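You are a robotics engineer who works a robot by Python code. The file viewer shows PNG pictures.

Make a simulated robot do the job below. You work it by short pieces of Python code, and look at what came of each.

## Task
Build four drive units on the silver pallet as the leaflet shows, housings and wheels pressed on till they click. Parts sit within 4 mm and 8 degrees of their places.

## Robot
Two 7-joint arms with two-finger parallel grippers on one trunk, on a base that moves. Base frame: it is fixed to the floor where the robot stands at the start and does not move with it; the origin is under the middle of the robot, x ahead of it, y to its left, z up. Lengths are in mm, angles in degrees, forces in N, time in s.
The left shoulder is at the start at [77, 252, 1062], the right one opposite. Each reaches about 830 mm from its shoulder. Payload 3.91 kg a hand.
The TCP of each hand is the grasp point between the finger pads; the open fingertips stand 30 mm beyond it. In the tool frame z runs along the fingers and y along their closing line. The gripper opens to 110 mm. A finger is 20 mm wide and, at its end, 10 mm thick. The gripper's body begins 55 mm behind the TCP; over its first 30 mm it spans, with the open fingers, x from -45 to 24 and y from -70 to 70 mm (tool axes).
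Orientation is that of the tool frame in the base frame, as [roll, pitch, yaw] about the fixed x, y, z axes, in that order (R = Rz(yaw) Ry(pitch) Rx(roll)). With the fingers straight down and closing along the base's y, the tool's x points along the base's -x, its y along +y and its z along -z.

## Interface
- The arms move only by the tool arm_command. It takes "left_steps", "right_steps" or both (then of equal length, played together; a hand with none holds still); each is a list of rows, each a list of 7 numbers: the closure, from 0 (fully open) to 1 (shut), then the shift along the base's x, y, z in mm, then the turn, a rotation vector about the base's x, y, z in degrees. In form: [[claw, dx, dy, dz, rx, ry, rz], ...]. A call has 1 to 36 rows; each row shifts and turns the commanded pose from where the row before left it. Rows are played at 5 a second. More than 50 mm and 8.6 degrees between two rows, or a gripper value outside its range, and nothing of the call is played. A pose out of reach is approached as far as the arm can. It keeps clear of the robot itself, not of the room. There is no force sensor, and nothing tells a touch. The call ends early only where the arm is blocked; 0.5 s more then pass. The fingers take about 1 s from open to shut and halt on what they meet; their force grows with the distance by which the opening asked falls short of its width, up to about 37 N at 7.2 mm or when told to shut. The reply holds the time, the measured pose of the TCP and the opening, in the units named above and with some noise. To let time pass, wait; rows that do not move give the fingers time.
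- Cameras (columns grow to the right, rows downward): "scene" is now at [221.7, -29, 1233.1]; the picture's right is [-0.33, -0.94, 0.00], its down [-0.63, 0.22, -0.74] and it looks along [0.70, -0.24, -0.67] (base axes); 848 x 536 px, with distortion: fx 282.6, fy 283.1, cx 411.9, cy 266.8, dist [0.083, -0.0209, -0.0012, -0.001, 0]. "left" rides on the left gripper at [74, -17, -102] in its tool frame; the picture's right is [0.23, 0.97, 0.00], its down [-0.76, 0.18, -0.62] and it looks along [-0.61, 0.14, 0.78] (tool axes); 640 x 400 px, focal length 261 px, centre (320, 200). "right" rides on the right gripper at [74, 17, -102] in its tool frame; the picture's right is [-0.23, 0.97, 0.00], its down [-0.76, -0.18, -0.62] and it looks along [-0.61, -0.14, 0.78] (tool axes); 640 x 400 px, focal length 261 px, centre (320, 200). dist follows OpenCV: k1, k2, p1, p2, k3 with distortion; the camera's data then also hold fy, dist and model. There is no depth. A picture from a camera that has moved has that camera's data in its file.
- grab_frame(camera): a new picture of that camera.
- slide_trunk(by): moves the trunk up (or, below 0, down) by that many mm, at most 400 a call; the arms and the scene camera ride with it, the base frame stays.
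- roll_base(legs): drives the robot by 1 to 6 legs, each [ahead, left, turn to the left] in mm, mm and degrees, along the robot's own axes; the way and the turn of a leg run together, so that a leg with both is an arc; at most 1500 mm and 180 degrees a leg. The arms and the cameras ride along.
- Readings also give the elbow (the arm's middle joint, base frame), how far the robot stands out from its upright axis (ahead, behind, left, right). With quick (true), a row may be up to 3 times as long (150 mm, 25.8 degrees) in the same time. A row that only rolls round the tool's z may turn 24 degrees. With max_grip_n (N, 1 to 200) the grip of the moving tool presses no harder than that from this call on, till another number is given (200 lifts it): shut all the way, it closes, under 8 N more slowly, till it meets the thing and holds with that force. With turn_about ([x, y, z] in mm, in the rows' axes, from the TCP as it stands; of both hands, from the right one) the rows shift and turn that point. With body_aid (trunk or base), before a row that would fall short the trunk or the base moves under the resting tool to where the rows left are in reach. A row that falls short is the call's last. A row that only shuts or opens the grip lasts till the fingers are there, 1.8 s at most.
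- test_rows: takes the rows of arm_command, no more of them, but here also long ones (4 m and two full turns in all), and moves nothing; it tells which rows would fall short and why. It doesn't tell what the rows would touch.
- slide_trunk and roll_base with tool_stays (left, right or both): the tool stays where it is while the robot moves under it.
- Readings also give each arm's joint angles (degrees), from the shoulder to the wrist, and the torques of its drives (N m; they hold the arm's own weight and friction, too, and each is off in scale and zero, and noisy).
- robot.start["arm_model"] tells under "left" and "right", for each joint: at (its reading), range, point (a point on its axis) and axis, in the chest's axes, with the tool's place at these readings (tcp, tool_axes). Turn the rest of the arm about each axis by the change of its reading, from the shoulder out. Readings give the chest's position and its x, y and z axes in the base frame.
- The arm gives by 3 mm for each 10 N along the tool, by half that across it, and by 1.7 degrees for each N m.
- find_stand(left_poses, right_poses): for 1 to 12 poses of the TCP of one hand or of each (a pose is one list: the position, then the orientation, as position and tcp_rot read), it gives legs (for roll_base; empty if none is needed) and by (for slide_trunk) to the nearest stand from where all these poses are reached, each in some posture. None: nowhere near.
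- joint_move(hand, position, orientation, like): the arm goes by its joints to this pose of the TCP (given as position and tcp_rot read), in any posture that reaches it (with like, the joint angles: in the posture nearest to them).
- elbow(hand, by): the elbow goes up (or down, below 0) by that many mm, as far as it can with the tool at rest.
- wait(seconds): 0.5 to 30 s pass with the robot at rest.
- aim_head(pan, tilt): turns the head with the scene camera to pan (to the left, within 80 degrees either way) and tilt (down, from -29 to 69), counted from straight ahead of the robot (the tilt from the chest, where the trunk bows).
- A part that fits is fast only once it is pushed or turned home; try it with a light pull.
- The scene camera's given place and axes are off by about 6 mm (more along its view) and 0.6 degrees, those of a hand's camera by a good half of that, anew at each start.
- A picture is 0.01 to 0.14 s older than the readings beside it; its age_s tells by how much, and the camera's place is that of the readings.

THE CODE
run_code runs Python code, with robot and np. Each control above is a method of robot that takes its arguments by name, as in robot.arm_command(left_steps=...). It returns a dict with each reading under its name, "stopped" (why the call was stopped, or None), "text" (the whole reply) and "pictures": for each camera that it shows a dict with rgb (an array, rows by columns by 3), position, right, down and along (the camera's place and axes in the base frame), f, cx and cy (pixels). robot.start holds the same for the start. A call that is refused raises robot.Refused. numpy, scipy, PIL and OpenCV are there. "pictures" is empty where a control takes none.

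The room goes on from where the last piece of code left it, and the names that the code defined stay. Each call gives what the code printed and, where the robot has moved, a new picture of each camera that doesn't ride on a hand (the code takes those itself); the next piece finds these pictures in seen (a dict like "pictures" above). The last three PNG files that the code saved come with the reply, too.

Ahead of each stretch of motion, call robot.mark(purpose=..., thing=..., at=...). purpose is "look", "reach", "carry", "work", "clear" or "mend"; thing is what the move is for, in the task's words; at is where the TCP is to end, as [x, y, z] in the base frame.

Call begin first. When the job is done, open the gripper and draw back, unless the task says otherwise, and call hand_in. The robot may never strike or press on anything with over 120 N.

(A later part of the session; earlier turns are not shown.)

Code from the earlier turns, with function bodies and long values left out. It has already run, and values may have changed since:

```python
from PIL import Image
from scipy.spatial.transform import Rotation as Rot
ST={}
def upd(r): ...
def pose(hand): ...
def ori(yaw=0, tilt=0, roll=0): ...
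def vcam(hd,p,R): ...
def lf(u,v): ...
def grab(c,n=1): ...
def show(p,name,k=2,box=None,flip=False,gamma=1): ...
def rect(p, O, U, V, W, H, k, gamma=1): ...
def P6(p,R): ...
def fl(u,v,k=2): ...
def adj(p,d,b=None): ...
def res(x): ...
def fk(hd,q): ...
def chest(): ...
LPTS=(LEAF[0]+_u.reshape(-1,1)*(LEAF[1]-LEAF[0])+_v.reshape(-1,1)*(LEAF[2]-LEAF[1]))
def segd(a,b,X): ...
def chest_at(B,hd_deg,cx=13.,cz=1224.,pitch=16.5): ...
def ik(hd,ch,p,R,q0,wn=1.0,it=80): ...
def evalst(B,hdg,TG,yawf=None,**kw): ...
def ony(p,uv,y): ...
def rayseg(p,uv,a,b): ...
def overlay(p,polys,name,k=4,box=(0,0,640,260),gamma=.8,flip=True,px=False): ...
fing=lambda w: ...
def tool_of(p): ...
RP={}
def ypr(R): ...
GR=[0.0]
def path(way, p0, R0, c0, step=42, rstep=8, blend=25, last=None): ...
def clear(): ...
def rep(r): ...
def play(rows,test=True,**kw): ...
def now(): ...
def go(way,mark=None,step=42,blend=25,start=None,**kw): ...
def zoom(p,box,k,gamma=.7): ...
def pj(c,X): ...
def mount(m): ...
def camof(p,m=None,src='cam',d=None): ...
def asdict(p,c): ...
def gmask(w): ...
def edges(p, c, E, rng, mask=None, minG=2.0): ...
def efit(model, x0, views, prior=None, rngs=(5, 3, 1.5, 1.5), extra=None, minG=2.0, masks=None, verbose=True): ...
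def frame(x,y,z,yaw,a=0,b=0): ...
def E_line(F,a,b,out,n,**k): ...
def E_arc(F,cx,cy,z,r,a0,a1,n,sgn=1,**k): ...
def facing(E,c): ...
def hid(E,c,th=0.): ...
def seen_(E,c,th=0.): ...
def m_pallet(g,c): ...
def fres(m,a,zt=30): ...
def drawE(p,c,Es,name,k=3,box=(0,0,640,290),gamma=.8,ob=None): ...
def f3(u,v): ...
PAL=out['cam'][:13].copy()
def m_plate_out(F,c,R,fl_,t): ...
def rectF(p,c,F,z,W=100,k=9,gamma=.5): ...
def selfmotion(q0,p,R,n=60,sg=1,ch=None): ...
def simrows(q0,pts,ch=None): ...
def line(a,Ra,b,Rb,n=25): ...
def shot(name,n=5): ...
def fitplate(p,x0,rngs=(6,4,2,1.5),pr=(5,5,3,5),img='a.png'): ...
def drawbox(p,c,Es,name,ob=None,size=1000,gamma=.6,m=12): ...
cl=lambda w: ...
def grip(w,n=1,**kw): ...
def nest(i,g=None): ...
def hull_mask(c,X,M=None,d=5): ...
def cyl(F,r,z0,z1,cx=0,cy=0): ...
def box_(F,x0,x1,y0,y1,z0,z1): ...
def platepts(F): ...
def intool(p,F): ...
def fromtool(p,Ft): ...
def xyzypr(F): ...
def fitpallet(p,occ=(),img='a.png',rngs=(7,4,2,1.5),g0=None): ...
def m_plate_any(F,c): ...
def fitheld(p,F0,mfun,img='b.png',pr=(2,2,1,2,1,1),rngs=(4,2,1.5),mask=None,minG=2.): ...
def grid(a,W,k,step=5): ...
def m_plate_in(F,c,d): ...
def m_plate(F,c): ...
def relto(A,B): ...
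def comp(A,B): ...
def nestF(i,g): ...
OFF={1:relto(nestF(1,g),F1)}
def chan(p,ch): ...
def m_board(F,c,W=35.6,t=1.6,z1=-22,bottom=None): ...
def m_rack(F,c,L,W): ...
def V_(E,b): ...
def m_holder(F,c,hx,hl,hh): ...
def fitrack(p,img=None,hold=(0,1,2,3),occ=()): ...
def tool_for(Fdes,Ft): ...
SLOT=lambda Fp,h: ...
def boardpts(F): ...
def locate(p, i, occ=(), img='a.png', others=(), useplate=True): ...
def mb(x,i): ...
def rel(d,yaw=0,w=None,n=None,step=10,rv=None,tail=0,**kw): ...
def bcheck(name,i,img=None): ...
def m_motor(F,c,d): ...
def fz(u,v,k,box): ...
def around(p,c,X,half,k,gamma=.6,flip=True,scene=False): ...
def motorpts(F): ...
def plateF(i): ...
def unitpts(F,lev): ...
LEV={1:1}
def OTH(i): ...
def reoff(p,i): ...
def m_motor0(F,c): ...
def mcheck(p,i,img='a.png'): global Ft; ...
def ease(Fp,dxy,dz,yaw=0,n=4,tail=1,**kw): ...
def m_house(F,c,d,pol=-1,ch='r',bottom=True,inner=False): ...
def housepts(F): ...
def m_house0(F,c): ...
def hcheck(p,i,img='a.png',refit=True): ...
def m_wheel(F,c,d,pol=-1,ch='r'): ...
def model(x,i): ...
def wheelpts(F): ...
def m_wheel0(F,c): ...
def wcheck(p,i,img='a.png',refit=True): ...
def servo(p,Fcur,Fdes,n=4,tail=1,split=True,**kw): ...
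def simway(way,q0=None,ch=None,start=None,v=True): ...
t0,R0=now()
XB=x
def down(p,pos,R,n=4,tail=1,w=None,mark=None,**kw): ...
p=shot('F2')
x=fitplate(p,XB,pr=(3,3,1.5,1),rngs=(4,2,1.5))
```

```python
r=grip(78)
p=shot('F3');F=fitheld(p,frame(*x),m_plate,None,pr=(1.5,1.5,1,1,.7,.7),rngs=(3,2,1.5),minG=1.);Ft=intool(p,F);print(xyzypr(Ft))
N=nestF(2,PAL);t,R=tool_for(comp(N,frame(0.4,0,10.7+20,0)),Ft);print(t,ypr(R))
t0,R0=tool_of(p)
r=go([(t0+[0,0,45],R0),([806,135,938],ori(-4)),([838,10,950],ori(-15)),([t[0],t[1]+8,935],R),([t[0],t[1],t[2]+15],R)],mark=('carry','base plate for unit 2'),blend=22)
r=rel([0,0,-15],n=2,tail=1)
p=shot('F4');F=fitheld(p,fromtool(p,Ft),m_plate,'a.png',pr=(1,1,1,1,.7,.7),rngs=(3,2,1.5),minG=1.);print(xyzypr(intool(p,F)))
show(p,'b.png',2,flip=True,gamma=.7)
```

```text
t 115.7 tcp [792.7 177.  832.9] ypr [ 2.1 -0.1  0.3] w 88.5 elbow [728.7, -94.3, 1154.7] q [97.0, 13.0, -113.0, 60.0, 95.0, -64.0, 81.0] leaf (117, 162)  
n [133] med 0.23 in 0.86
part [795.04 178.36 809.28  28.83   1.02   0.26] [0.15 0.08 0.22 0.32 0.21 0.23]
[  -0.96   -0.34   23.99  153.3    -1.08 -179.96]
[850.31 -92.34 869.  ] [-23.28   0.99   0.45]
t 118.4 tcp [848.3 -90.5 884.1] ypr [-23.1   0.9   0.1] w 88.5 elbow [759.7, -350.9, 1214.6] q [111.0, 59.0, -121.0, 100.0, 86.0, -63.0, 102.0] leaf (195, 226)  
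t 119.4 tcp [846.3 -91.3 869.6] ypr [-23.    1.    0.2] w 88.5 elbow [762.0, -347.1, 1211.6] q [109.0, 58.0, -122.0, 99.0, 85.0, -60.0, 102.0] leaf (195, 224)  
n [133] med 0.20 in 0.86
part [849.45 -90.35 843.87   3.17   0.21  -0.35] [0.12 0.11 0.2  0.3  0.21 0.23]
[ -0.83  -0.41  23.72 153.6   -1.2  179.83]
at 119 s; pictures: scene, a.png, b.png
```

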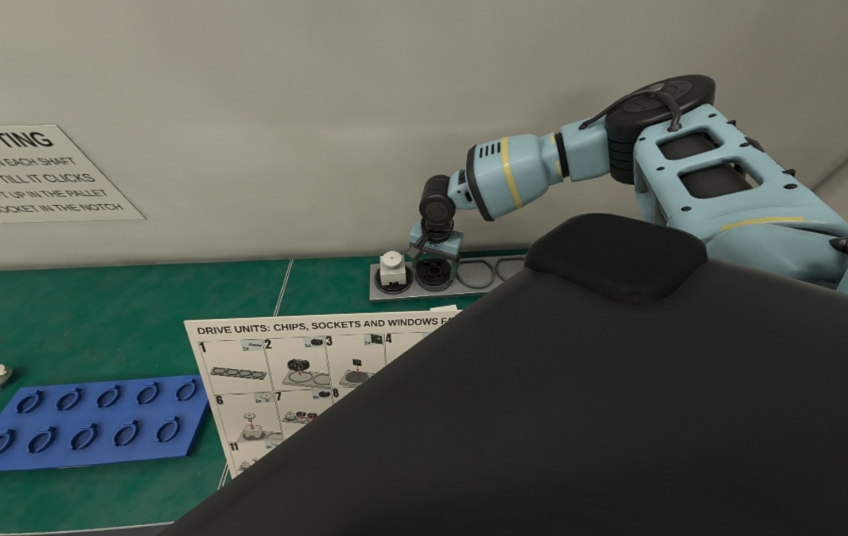

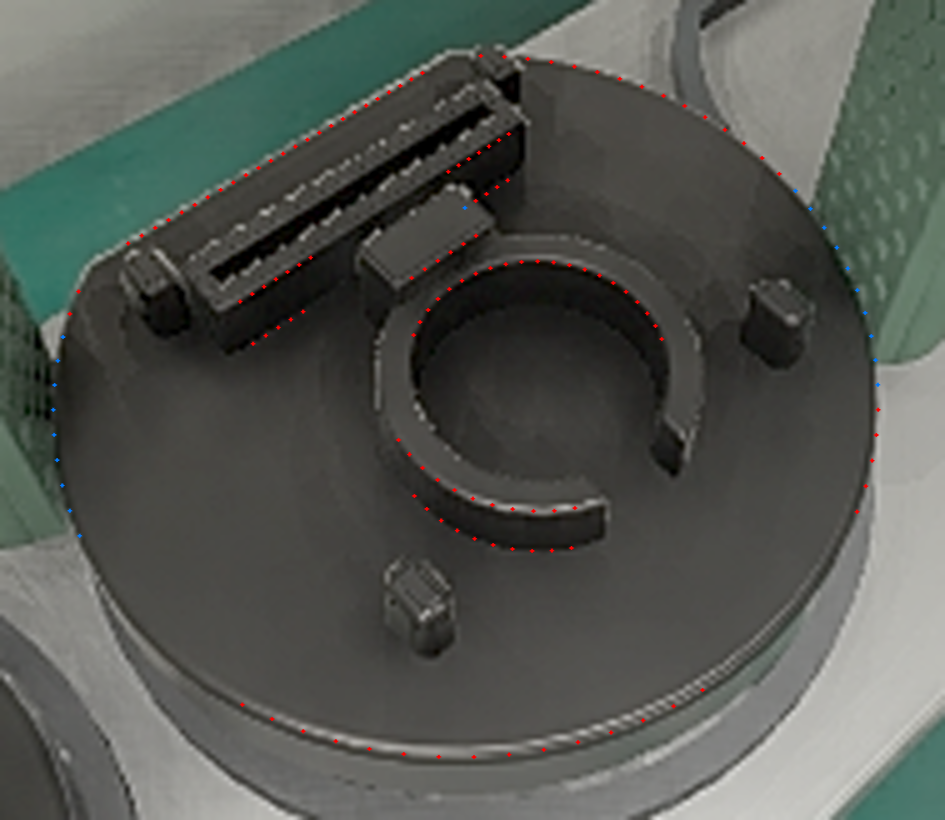

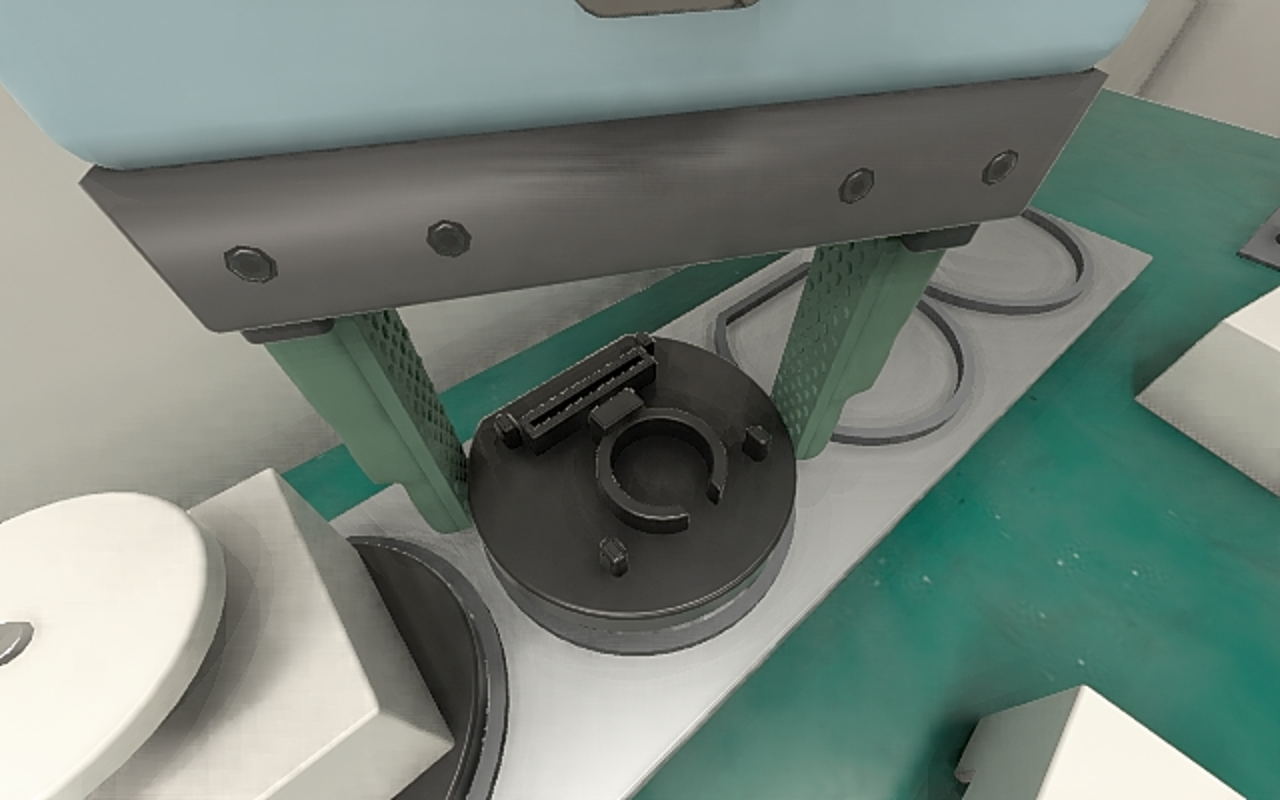

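```python
Ft=frame(-0.4,-0.38,23.6,153.3,-0.3,179.85)
def pcheck(p,i,img='a.png'):
    F=fromtool(p,Ft);occ=[platepts(F)]+[X for j in LEV for X in unitpts(plateF(j),LEV[j])]
    g=fitpallet(p,occ,img);N=nestF(i,g);e=xyzypr(relto(N,F));print('plate top in nest frame',e,'torque',ST['right_joint torques']);return F,N,e
F,N,e=pcheck(p,2)
```

```text
n [102] med 0.10 in 0.97
pallet [ 852.4  -146.92  812.69    3.18   -0.14    0.02] [0.15 0.14 0.26 0.05 0.07 0.12]
plate top in nest frame [-3.13  4.02 31.3   0.29 -0.69 -0.33] torque [15.86, -0.14, 7.89, -0.15, 0.0, 0.23, 0.13]
at 119 s; pictures: a.png
```

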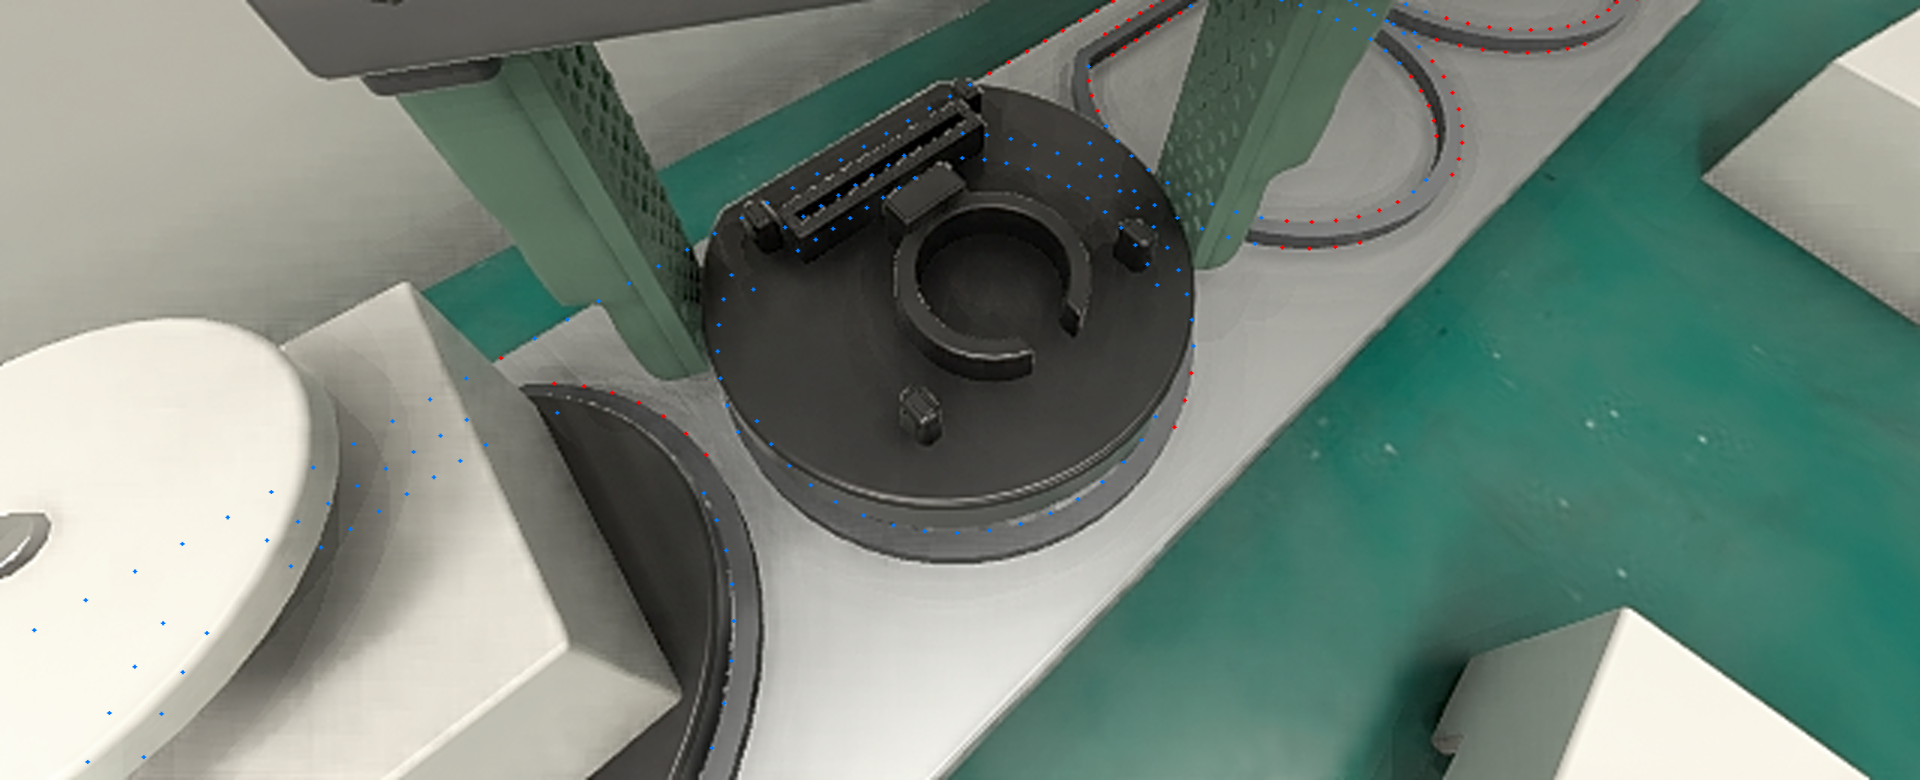

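```python
r=servo(p,F,comp(N,frame(0,0,18.5,0)))
p=shot('F5');F,N,e=pcheck(p,2,None)
```

```text
servo [  3.64  -3.96 -12.79] [ 0.29  0.71 -0.29]
t 120.6 tcp [851.2 -97.  854.9] ypr [-23.6   0.5   0.1] w 88.5 elbow [759.3, -346.2, 1206.5] q [107.0, 58.0, -121.0, 97.0, 86.0, -59.0, 100.0] leaf (193, 225)  
n [116] med 0.09 in 0.96
pallet [ 851.54 -147.68  813.45    3.38    0.05   -0.1 ] [0.1  0.09 0.2  0.04 0.06 0.11]
plate top in nest frame [ 1.07 -2.41 18.56 -0.24 -0.17 -0.29] torque [15.01, -0.39, 7.52, -0.67, 0.03, 0.23, 0.09]
at 121 s; pictures: scene
```

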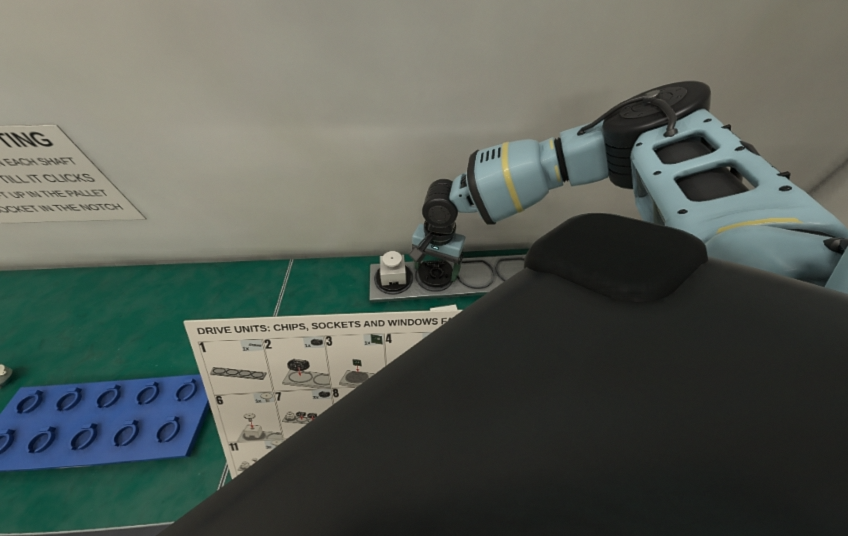

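```python
r=ease(N,-e[:2]*.9,-6.0,yaw=0,n=5)
p=shot('F6');F,N,e=pcheck(p,2,None);show(p,'a.png',4,(190,60,450,260),True,.6)
```

```text
t 122.2 tcp [849.5 -95.3 851.4] ypr [-23.6   0.3   0.2] w 88.5 elbow [762.4, -343.8, 1203.5] q [106.0, 57.0, -121.0, 96.0, 85.0, -58.0, 101.0] leaf (191, 223)  
n [94] med 0.09 in 0.99
pallet [ 851.28 -146.57  813.42    3.36   -0.2    -0.04] [0.12 0.11 0.19 0.05 0.07 0.12]
plate top in nest frame [-0.71  0.35 13.9  -0.2  -0.01 -0.04] torque [13.56, 0.29, 6.87, -0.35, 0.19, 0.33, 0.09]
at 122 s; pictures: scene, a.png
```

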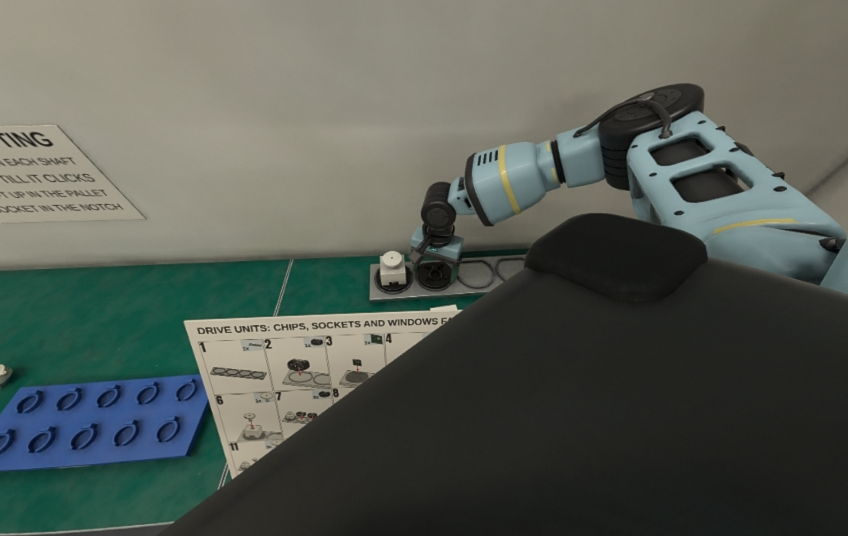

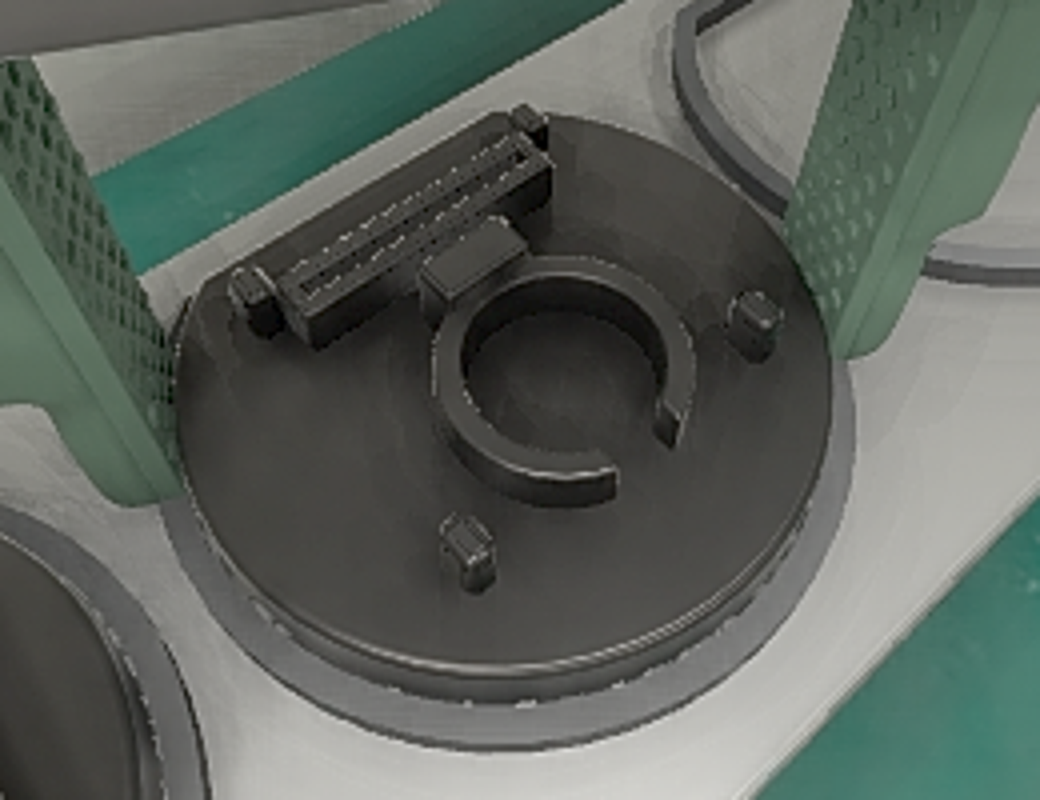

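```python
for n in('F3','F4','F5','F6'):
    p=RP[n];F_=fitheld(p,fromtool(p,Ft),m_plate,None,pr=(1,1,1,1,2,2),rngs=(3,2,1.5),minG=1.);print(n,xyzypr(intool(p,F_)))
a=np.hstack([zoom(RP[n],(225,70,415,240),5,.5)[::-1,::-1] for n in('F5','F6')]);Image.fromarray(np.ascontiguousarray(a)).save('a.png')
S=grab('scene',8);Image.fromarray(zoom(S,(365,230,500,310),10,.6)).save('b.png')
```

```text
n [133] med 0.22 in 0.84
part [795.02 178.36 809.37  28.72   1.16   0.31] [0.15 0.09 0.22 0.32 0.22 0.24]
F3 [  -0.93   -0.33   23.9   153.42   -1.22 -179.92]
n [133] med 0.20 in 0.86
part [849.44 -90.34 843.9    3.17   0.23  -0.36] [0.12 0.11 0.2  0.3  0.22 0.24]
F4 [ -0.81  -0.41  23.69 153.6   -1.22 179.81]
n [132] med 0.19 in 0.89
part [852.99 -97.27 831.9    2.97   0.4   -0.23] [0.12 0.11 0.2  0.3  0.22 0.25]
F5 [ -0.84  -0.37  23.71 153.47  -0.87 179.91]
n [130] med 0.20 in 0.88
part [850.82 -93.54 827.17   2.93   0.63  -0.15] [0.12 0.12 0.22 0.31 0.22 0.25]
F6 [ -0.86  -0.39  23.75 153.53  -0.93 179.74]
at 122 s; pictures: a.png, b.png
```

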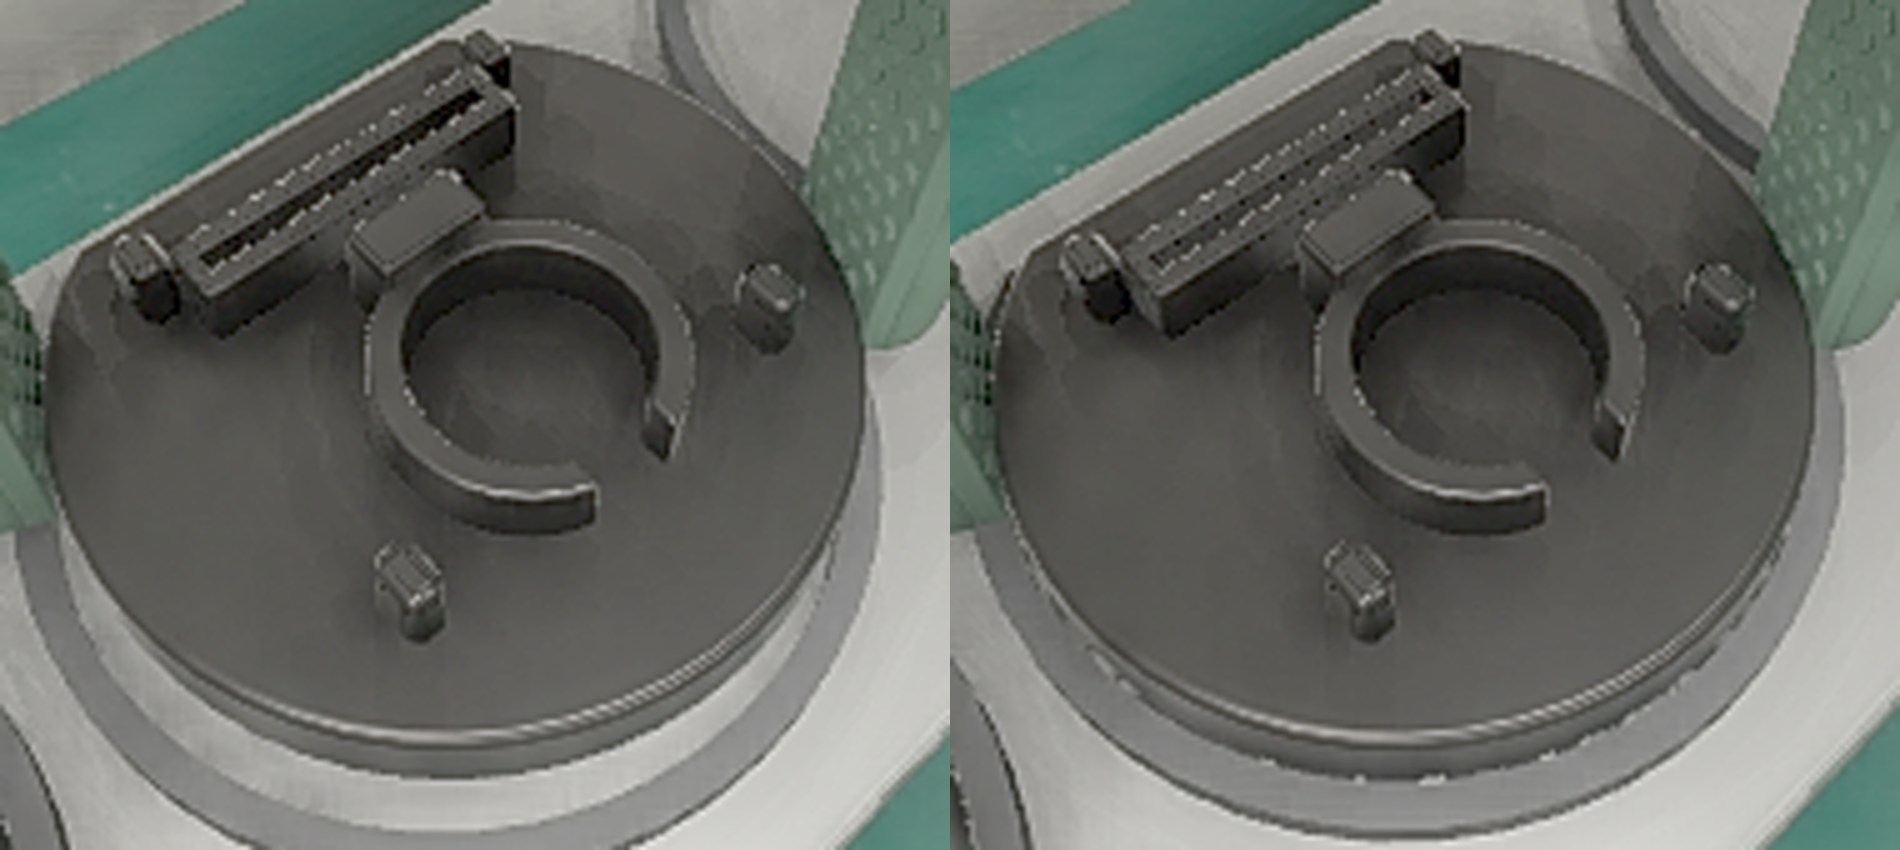

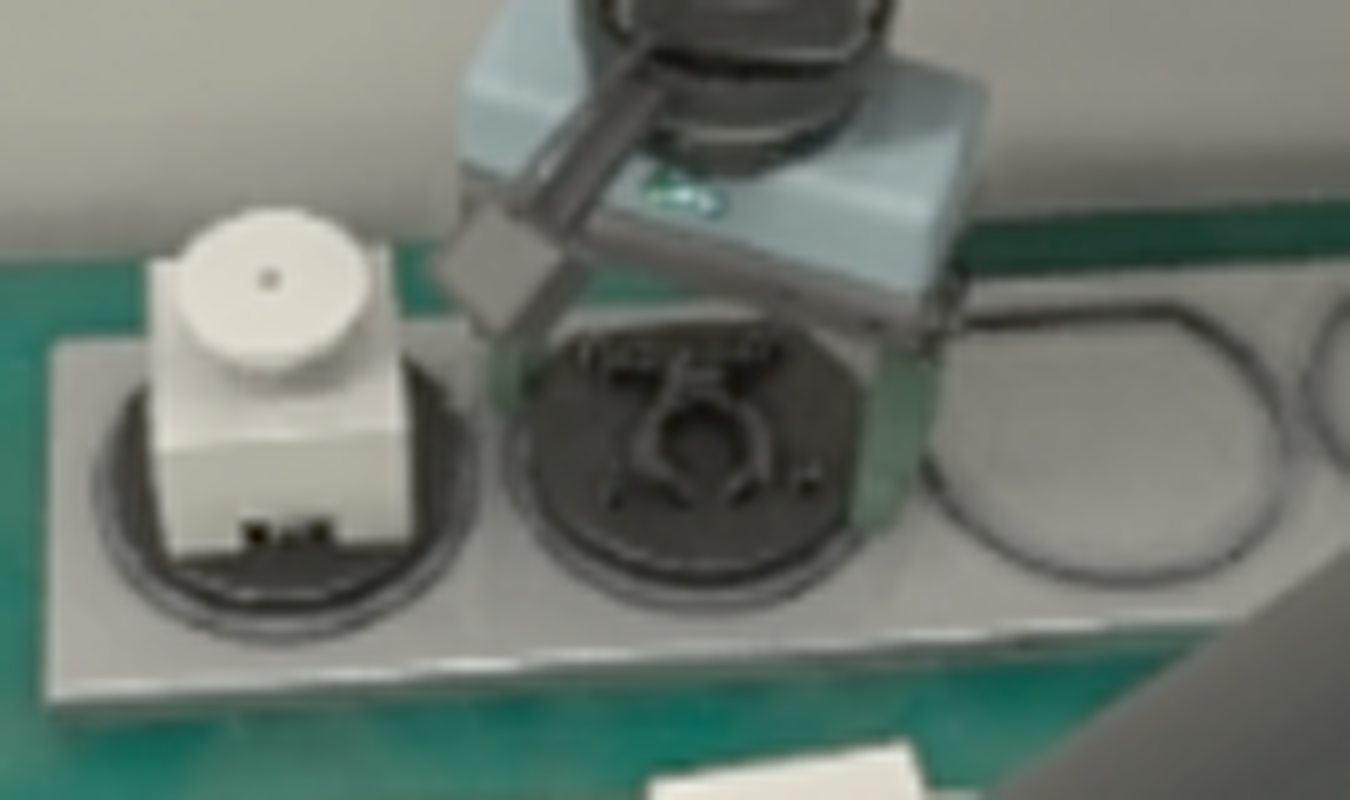

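```python
r=rel([0.5,-0.2,-1.5],n=2,tail=1)
p=shot('F7');F,N,e=pcheck(p,2,None);F_=fitheld(p,fromtool(p,Ft),m_plate,None,pr=(1,1,1,1,2,2),rngs=(3,2,1.5),minG=1.);print(xyzypr(intool(p,F_)))
```

```text
t 122.8 tcp [849.7 -95.2 851.3] ypr [-23.6   0.1   0.2] w 88.5 elbow [759.7, -341.0, 1201.9] q [106.0, 57.0, -121.0, 96.0, 86.0, -59.0, 100.0] leaf (190, 223)  
n [97] med 0.09 in 0.98
pallet [ 851.59 -146.9   813.49    3.33   -0.03   -0.09] [0.12 0.1  0.18 0.04 0.07 0.12]
plate top in nest frame [-0.63  0.25 13.67 -0.21  0.25 -0.16] torque [12.66, -0.28, 6.11, -1.05, -0.16, 0.48, 0.09]
n [131] med 0.20 in 0.89
part [851.24 -93.97 827.     2.87   0.86  -0.25] [0.12 0.12 0.22 0.31 0.22 0.25]
[ -0.86  -0.4   23.75 153.56  -0.91 179.76]
at 123 s; pictures: scene
```

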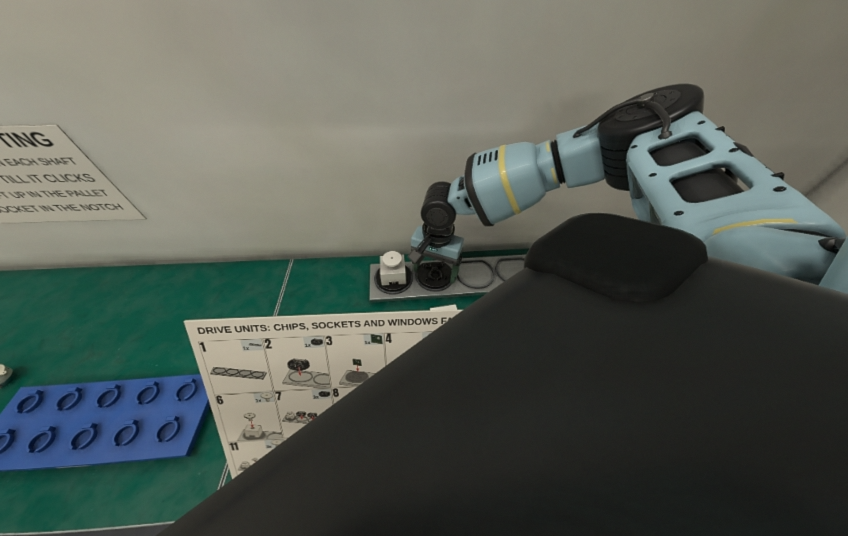

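```python
for n in('A5','A6','A7','A8','A9'):
    p=RP[n];t,R=tool_of(p);print(n,t,ypr(R),p['w'])
    if t[0]>800 and abs(t[1])<40 and t[2]<880:
        F0=frame(*(nest(1)+[0,0,0]),3.4);F0=(np.r_[F0[0][:2],max(825,t[2]-25) if p['w']<90 else 825],F0[1])
        F_=fitheld(p,F0,m_plate,None,pr=(3,3,3,3,1,1),rngs=(5,3,2,1.5),minG=1.);g=fitpallet(p,[platepts(F_)],None)
        print('   in tool',xyzypr(intool(p,F_)),'in nest',xyzypr(relto(nestF(1,g),F_)))
```

```text
A5 [ 877.79 -529.89  832.96] [-32.01   0.09  -0.14] 88.4
A6 [843.33  13.89 869.55] [35.27 -0.12  0.01] 88.4
n [127] med 0.25 in 0.83
part [844.47  14.13 844.92   2.49   1.2   -0.16] [0.15 0.1  0.23 0.36 0.21 0.25]
n [127] med 0.06 in 1.00
pallet [ 851.09 -144.21  814.11    3.4     0.01   -0.01] [0.13 0.11 0.16 0.05 0.07 0.09]
   in tool [  -1.12   -0.46   24.63 -147.22   -1.1   179.9 ] in nest [-0.17 -0.06 30.8  -0.92  1.2  -0.16]
A7 [844.9   13.56 853.45] [35.76 -0.12 -0.01] 88.4
n [125] med 0.19 in 0.87
part [846.18  13.97 828.7    3.18   0.81  -0.09] [0.14 0.1  0.23 0.33 0.21 0.23]
n [128] med 0.08 in 0.98
pallet [ 851.65 -145.38  812.58    3.38    0.02   -0.01] [0.12 0.09 0.11 0.05 0.05 0.09]
   in tool [  -1.33   -0.41   24.75 -147.43   -0.72  179.99] in nest [ 0.98  0.88 16.12 -0.2   0.81 -0.09]
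A8 [845.85  14.11 850.34] [36.07  0.11  0.01] 88.4
n [119] med 0.27 in 0.71
part [844.1   12.22 829.89   3.57   1.62   0.17] [0.15 0.11 0.26 0.38 0.23 0.28]
n [111] med 0.06 in 0.99
pallet [ 853.08 -144.36  813.09    3.63    0.02    0.06] [0.12 0.09 0.11 0.07 0.06 0.09]
   in tool [   2.56   -0.5    20.44 -147.5    -1.7  -179.9 ] in nest [-2.01 -1.68 16.8  -0.06  1.62  0.17]
A9 [845.34   5.48 899.06] [3.28 0.21 0.05] 100.2
at 123 s; pictures: none, as the robot has not moved
```

```python
p=RP['A8'];Fa=frame(-1.33,-.41,24.75,-147.43,-.72,180)
F_=fitheld(p,fromtool(p,Fa),m_plate,None,pr=(1,1,1,1,1,1),rngs=(2,1.5),minG=1.);g=fitpallet(p,[platepts(F_)],None)
print('   in tool',xyzypr(intool(p,F_)),'in nest',xyzypr(relto(nestF(1,g),F_)))
a=np.hstack([zoom(RP[n],(205,60,435,260),4,.5)[::-1,::-1] for n in('A8','F7')]);Image.fromarray(np.ascontiguousarray(a)).save('a.png')
```

```text
n [125] med 0.21 in 0.89
part [847.02  14.48 825.82   3.59   0.59   0.22] [0.15 0.1  0.23 0.32 0.21 0.24]
n [125] med 0.07 in 0.98
pallet [ 853.07 -144.32  813.07    3.6     0.03    0.04] [0.12 0.08 0.11 0.05 0.05 0.08]
   in tool [  -1.12   -0.39   24.52 -147.52   -0.68 -179.85] in nest [ 0.97  0.35 12.74 -0.    0.59  0.22]
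at 123 s; pictures: a.png
```

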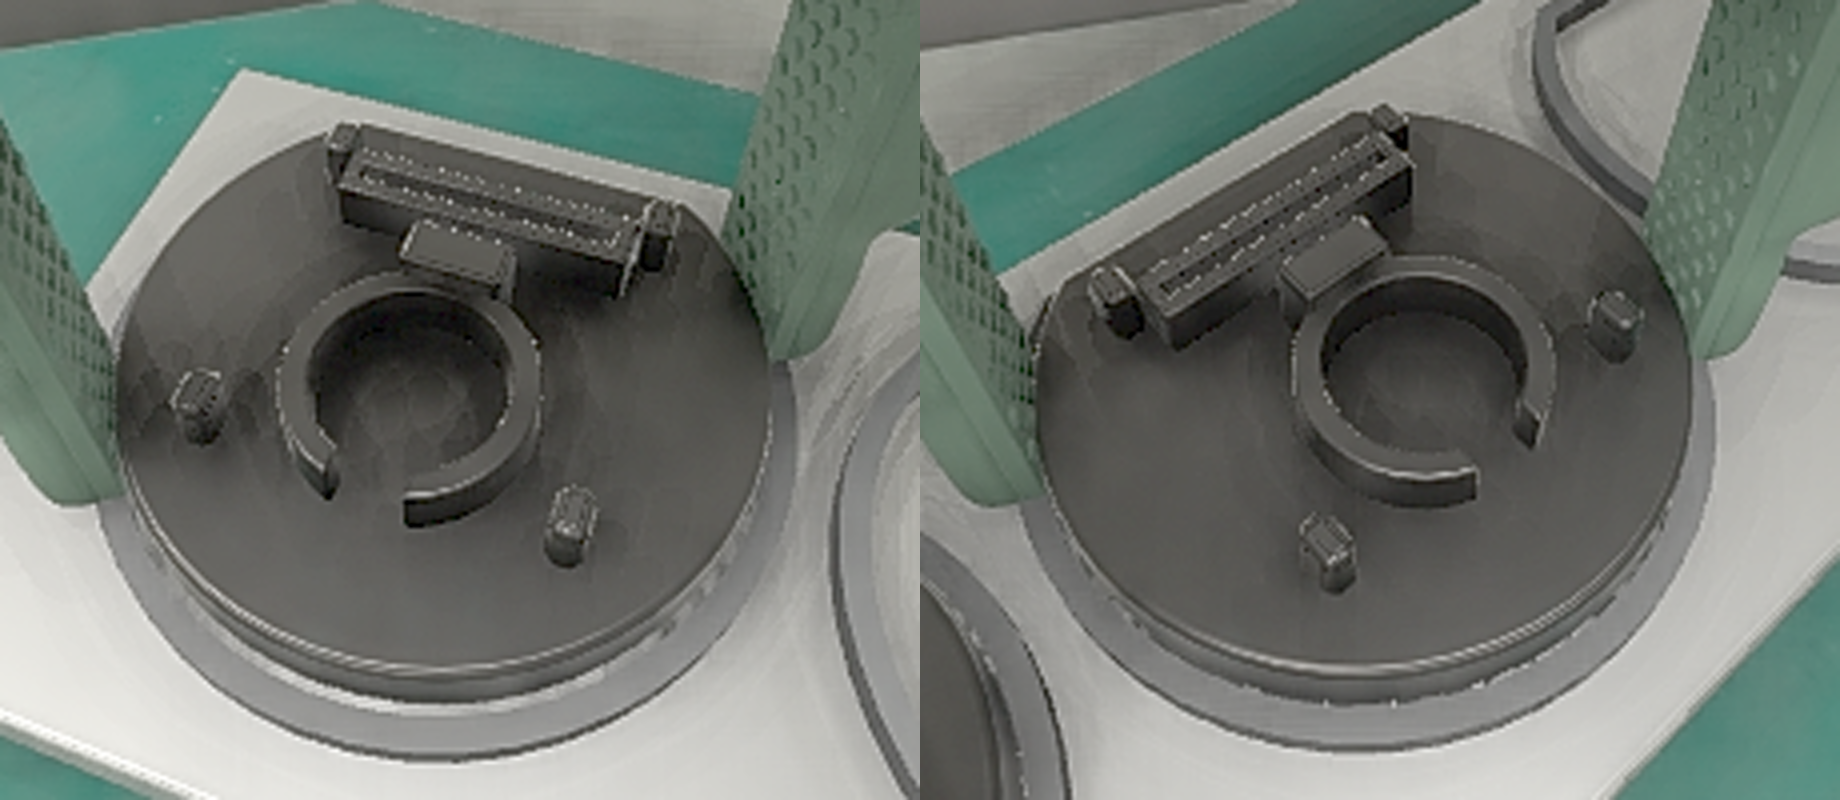

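```python
t0,R0=now();robot.mark(purpose='clear',thing='base plate for unit 2',at=[float(t0[0]),float(t0[1]),float(t0[2]+2)])
r=play([[GR[0],0,0,2.2,0,0,0],[cl(97),0,0,0,0,0,0]],test=False)
p=shot('F8');OFF[2]=frame(0,0,10.7,0);LEV[2]=0
def seat(p,i,img='a.png'):
    occ=[X for j in LEV for X in unitpts(plateF(j),LEV[j])]
    g=fitpallet(p,occ,None);N=nestF(i,g)
    F=fitheld(p,comp(N,OFF[i]),m_plate,img,pr=(1.5,1.5,1.5,1.5,1,1),rngs=(3,2,1.5),minG=1.);print('free fit',xyzypr(relto(N,F)))
    F=fitheld(p,comp(N,OFF[i]),m_plate,None,pr=(1.5,1.5,.15,1.5,.05,.05),rngs=(3,2,1.5),minG=1.);o=xyzypr(relto(N,F));print('flat fit',o);return o
o=seat(p,2)
```

```text
t 123.5 tcp [852.1 -94.3 850.9] ypr [-23.6   0.1   0.1] w 97.4 elbow [759.2, -342.2, 1199.7] q [106.0, 57.0, -121.0, 96.0, 86.0, -59.0, 100.0] leaf (190, 223)  
n [102] med 0.09 in 0.95
pallet [ 851.11 -147.04  813.44    3.39   -0.02   -0.05] [0.12 0.1  0.18 0.05 0.07 0.12]
n [142] med 0.22 in 0.91
part [850.77 -94.57 824.43   3.46   0.99  -0.04] [0.11 0.1  0.2  0.31 0.21 0.22]
free fit [-0.2  -0.44 10.98  0.07  0.99 -0.04]
n [143] med 0.30 in 0.73
part [850.97 -94.68 824.18   3.61   0.01   0.01] [0.08 0.08 0.12 0.34 0.05 0.05]
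flat fit [ 0.   -0.56 10.74  0.22  0.01  0.01]
at 124 s; pictures: scene, a.png
```

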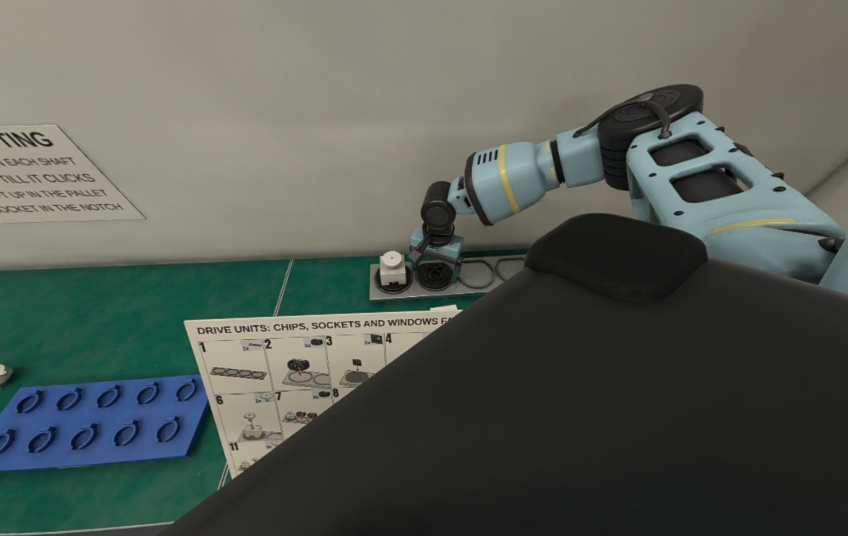

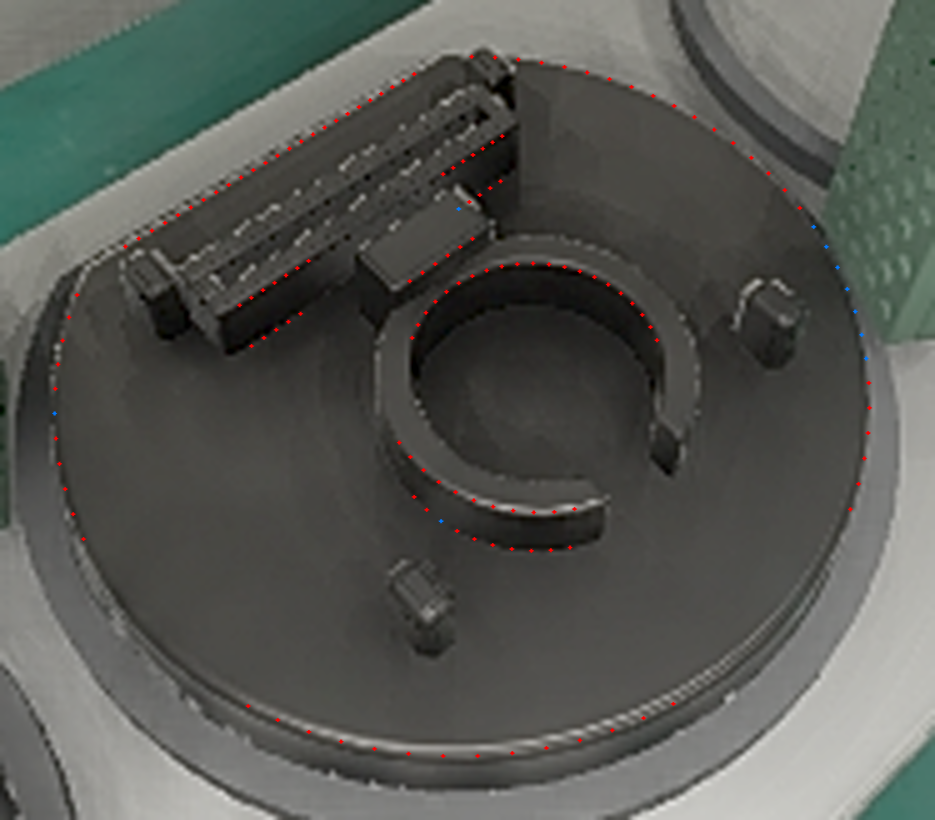

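```python
OFF[2]=frame(0,-.55,10.7,.15)
robot.mark(purpose='clear',thing='base plate for unit 2',at=[float(t0[0]),float(t0[1]),935.])
r=go([([t0[0],t0[1],897],ori(-24),cl(97))])
r=upd(robot.slide_trunk(by=38));rep(r);print(ST['chest position'],ST['chest axes'],ST['robot x, y, heading'],ST['trunk travel left (down, up)'],ST['left_position'],ST['stands out'])
cp,cR=chest();print('shoulder',cp+cR@[20,-252,0],'pitch',np.degrees(np.arccos(cR[2,2])))
```

```text
t 124.7 tcp [850.3 -95.6 896. ] ypr [-24.1   0.3   0.2] w 97.5 elbow [755.2, -356.4, 1220.0] q [113.0, 60.0, -121.0, 101.0, 88.0, -64.0, 101.0] leaf (198, 231)  
t 125.8 tcp [850.2 -93.7 933.7] ypr [-24.2   0.3   0.2] w 97.5 elbow [720.9, -371.3, 1170.6] q [69.0, 58.0, -73.0, 93.0, 74.0, -83.0, 95.0] leaf (212, 218)  
[252.8, -73.7, 1259.7] [[0.8002, 0.585, -0.1323], [-0.5901, 0.8073, 0.0001], [0.1069, 0.078, 0.9912]] [263.7, -61.6, 36.0] [-512.0, 3.0] [345.7, 405.1, 1286.1] [517.0, 280.0, 622.0, 591.0]
shoulder [ 417.51 -265.44 1257.03] pitch 7.606729346833529
at 126 s; pictures: scene
```

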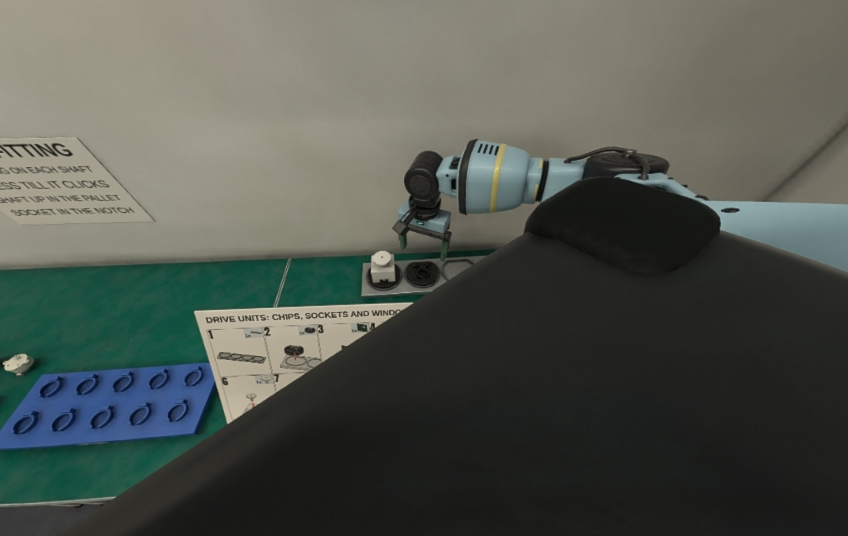

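```python
def turned(dh,dxy=(0,0)):
    B=np.r_[ST['robot x, y, heading'][:2],0];Z=Rot.from_euler('z',dh,degrees=True);cp,cR=chest();t,R=pose('right');d=np.r_[dxy,0]
    return (B+d+Z.apply(cp-B),Z.as_matrix()@cR),(B+d+Z.apply(t-B),Z*R)
chC,stC=turned(-26);print(chC[0]+chC[1]@[20,-252,0],stC[0],ypr(stC[1]))
W=[([520,-544,880],ori(-52)),([520,-544,834],ori(-52)),([600,-500,910],ori(-45)),([857,-198,900],ori(-24)),([857,-198,851],ori(-24)),([800,-260,920],ori(10)),([600,-350,915],ori(100)),([508,-354,875],ori(122)),([508,-354,834],ori(122)),([530,-380,880],ori(110)),([620,-420,915],ori(80)),([864,-304,900],ori(-24)),([864,-304,851],ori(-24)),
([657,-207,880],ori(2)),([657,-207,853],ori(2)),([868,-92,900],ori(3,-3)),([868,-92,878],ori(3,-3)),([741,-393,880],ori(83)),([843,-93,876],ori(3)),([627,-536,848],ori(-25)),([849,-198,876],ori(3)),([560,-330,900],ori(5)),([476,-242,875],ori(5)),([476,-242,848],ori(5)),([856,-304,876],ori(3)),([711,-107,890],ori(9)),([711,-107,847],ori(9)),([851,-93,925],ori(183)),([851,-93,876],ori(183)),([565,-233,890],ori(70)),([565,-233,847],ori(70)),([864,-304,876],ori(3))]
q=simway(W,ch=chC,start=stC)
```

```text
[ 312.59 -312.24 1257.03] [ 776.77 -347.56  933.7 ] [-50.2   0.3   0.2]
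[ 520. -544.  880.] q [ 47 104 -88 122  71 -44  88] err 0 marg 22 elbow [ 338. -643. 1299.] leaf [342. 258.]
[ 520. -544.  834.] q [ 45  98 -92 116  66 -39  92] err 0 marg 22 elbow [ 361. -643. 1269.] leaf [371. 379.]
[ 600. -500.  910.] q [ 54  95 -79 119  76 -60  83] err 0 marg 25 elbow [ 377. -640. 1260.] leaf [371. 335.]
[ 857. -198.  900.] q [ 74  27 -76  61  70 -83  67] err 0 marg 25 elbow [ 617. -385. 1139.] leaf [227. 193.]
[ 857. -198.  851.] q [ 71  24 -77  54  69 -77  64] err 0 marg 32 elbow [ 612. -368. 1119.] leaf [207. 177.]
[ 800. -260.  920.] q [ 73  44 -78  85  73 -83  41] err 0 marg 32 elbow [ 584. -477. 1154.] leaf [207. 177.]
[ 600. -350.  915.] q [ 67  76 -88 130  66 -74 -33] err 0 marg 14 elbow [ 460. -607. 1203.] leaf [300. 174.]
[ 508. -354.  875.] q [ 58  81 -97 140  48 -67 -44] err 0 marg 4 elbow [ 430. -620. 1201.] leaf [370. 187.]
[ 508. -354.  834.] q [ 54  77 -99 134  43 -63 -42] err 0 marg 4 elbow [ 441. -611. 1181.] leaf [370. 195.]
[ 530. -380.  880.] q [ 59  84 -94 136  54 -65 -39] err 0 marg 8 elbow [ 417. -627. 1216.] leaf [370. 195.]
[ 620. -420.  915.] q [ 66  84 -87 123  71 -69 -28] err 0 marg 8 elbow [ 424. -626. 1226.] leaf [371. 221.]
[ 864. -304.  900.] q [ 74  39 -78  63  75 -80  58] err 0 marg 21 elbow [ 599. -449. 1153.] leaf [281. 242.]
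[ 864. -304.  851.] q [ 71  35 -79  56  74 -74  55] err 0 marg 35 elbow [ 598. -432. 1132.] leaf [263. 242.]
[ 657. -207.  880.] q [ 66  47 -86 113  63 -81  75] err 0 marg 31 elbow [ 562. -494. 1131.] leaf [263.  74.]
[ 657. -207.  853.] q [ 64  46 -87 109  61 -78  74] err 0 marg 31 elbow [ 560. -490. 1119.] leaf [305.  74.]
[868. -92. 900.] q [ 79   5 -81  34  76 -81  36] err 0 marg 28 elbow [ 627. -258. 1157.] leaf [132.  77.]
[868. -92. 878.] q [ 78   2 -81  28  75 -79  32] err 0 marg 25 elbow [ 621. -241. 1149.] leaf [114. 108.]
[ 741. -393.  880.] q [ 71  65 -87  96  76 -70 -40] err 0 marg 25 elbow [ 513. -569. 1182.] leaf [114. 108.]
[843. -93. 876.] q [ 75  12 -81  50  71 -79  45] err 0 marg 35 elbow [ 623. -298. 1135.] leaf [151. 126.]
[ 627. -536.  848.] q [ 52  88 -83 104  77 -53  55] err 0 marg 35 elbow [ 404. -632. 1228.] leaf [151. 126.]
[ 849. -198.  876.] q [ 73  27 -79  62  71 -79  41] err 0 marg 36 elbow [ 614. -386. 1134.] leaf [227. 187.]
[ 560. -330.  900.] q [ 58  75 -85 135  59 -75  69] err 0 marg 9 elbow [ 457. -605. 1185.] leaf [227. 135.]
[ 476. -242.  875.] q [ 50  57 -91 143  42 -87  92] err 0 marg 1 elbow [ 496. -547. 1106.] leaf [343. 127.]
[ 476. -242.  848.] q [ 48  56 -92 139  39 -83  91] err 0 marg 1 elbow [ 491. -545. 1097.] leaf [342. 116.]
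[ 856. -304.  876.] q [ 72  39 -79  63  75 -77  32] err 0 marg 5 elbow [ 595. -450. 1144.] leaf [279.  92.]
[ 711. -107.  890.] q [ 71  29 -84  94  66 -85  66] err 0 marg 30 elbow [ 606. -394. 1121.] leaf [230.  92.]
[ 711. -107.  847.] q [ 67  27 -86  89  63 -80  64] err 0 marg 30 elbow [ 599. -387. 1103.] leaf [220.  86.]
[851. -93. 925.] q [  85   14  -93   53   84  -78 -132] err 0 marg 35 elbow [ 638. -306. 1183.] leaf [186.  86.]
[851. -93. 876.] q [  81   11  -94   46   83  -73 -136] err 0 marg 34 elbow [ 631. -289. 1158.] leaf [156. 135.]
[ 565. -233.  890.] q [ 68  55 -94 132  57 -80  20] err 0 marg 12 elbow [ 539. -533. 1148.] leaf [156.  48.]
[ 565. -233.  847.] q [ 64  53 -97 126  52 -76  19] err 0 marg 12 elbow [ 536. -526. 1130.] leaf [330.  67.]
[ 864. -304.  876.] q [ 74  37 -81  60  76 -76  30] err 0 marg 18 elbow [ 600. -442. 1148.] leaf [274.  67.]
at 126 s; pictures: none, as the robot has not moved
```

```python
robot.mark(purpose='reach',thing='base plate for unit 3',at=[520.,-544.,880.])
r=upd(robot.roll_base(legs=[[0,0,-25.5]]));rep(r);print(ST['chest position'],ST['robot x, y, heading'],ST['left_position'],ST['left_elbow'])
cp,cR=chest();print('shoulder',cp+cR@[20,-252,0])
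p=shot('G0');show(p,'a.png',2,flip=True,gamma=.7)
```

```text
t 127.5 tcp [ 783.7 -336.7  935. ] ypr [-48.8   0.2   0.2] w 97.5 elbow [549.6, -534.6, 1164.5] q [68.0, 58.0, -72.0, 93.0, 74.0, -84.0, 95.0] leaf (335, 260)  
[250.5, -68.1, 1260.4] [261.5, -63.0, 11.4] [533.6, 329.7, 1286.9] [308.8, 502.5, 1294.8]
shoulder [ 320.2  -311.08 1257.78]
at 128 s; pictures: scene, a.png
```

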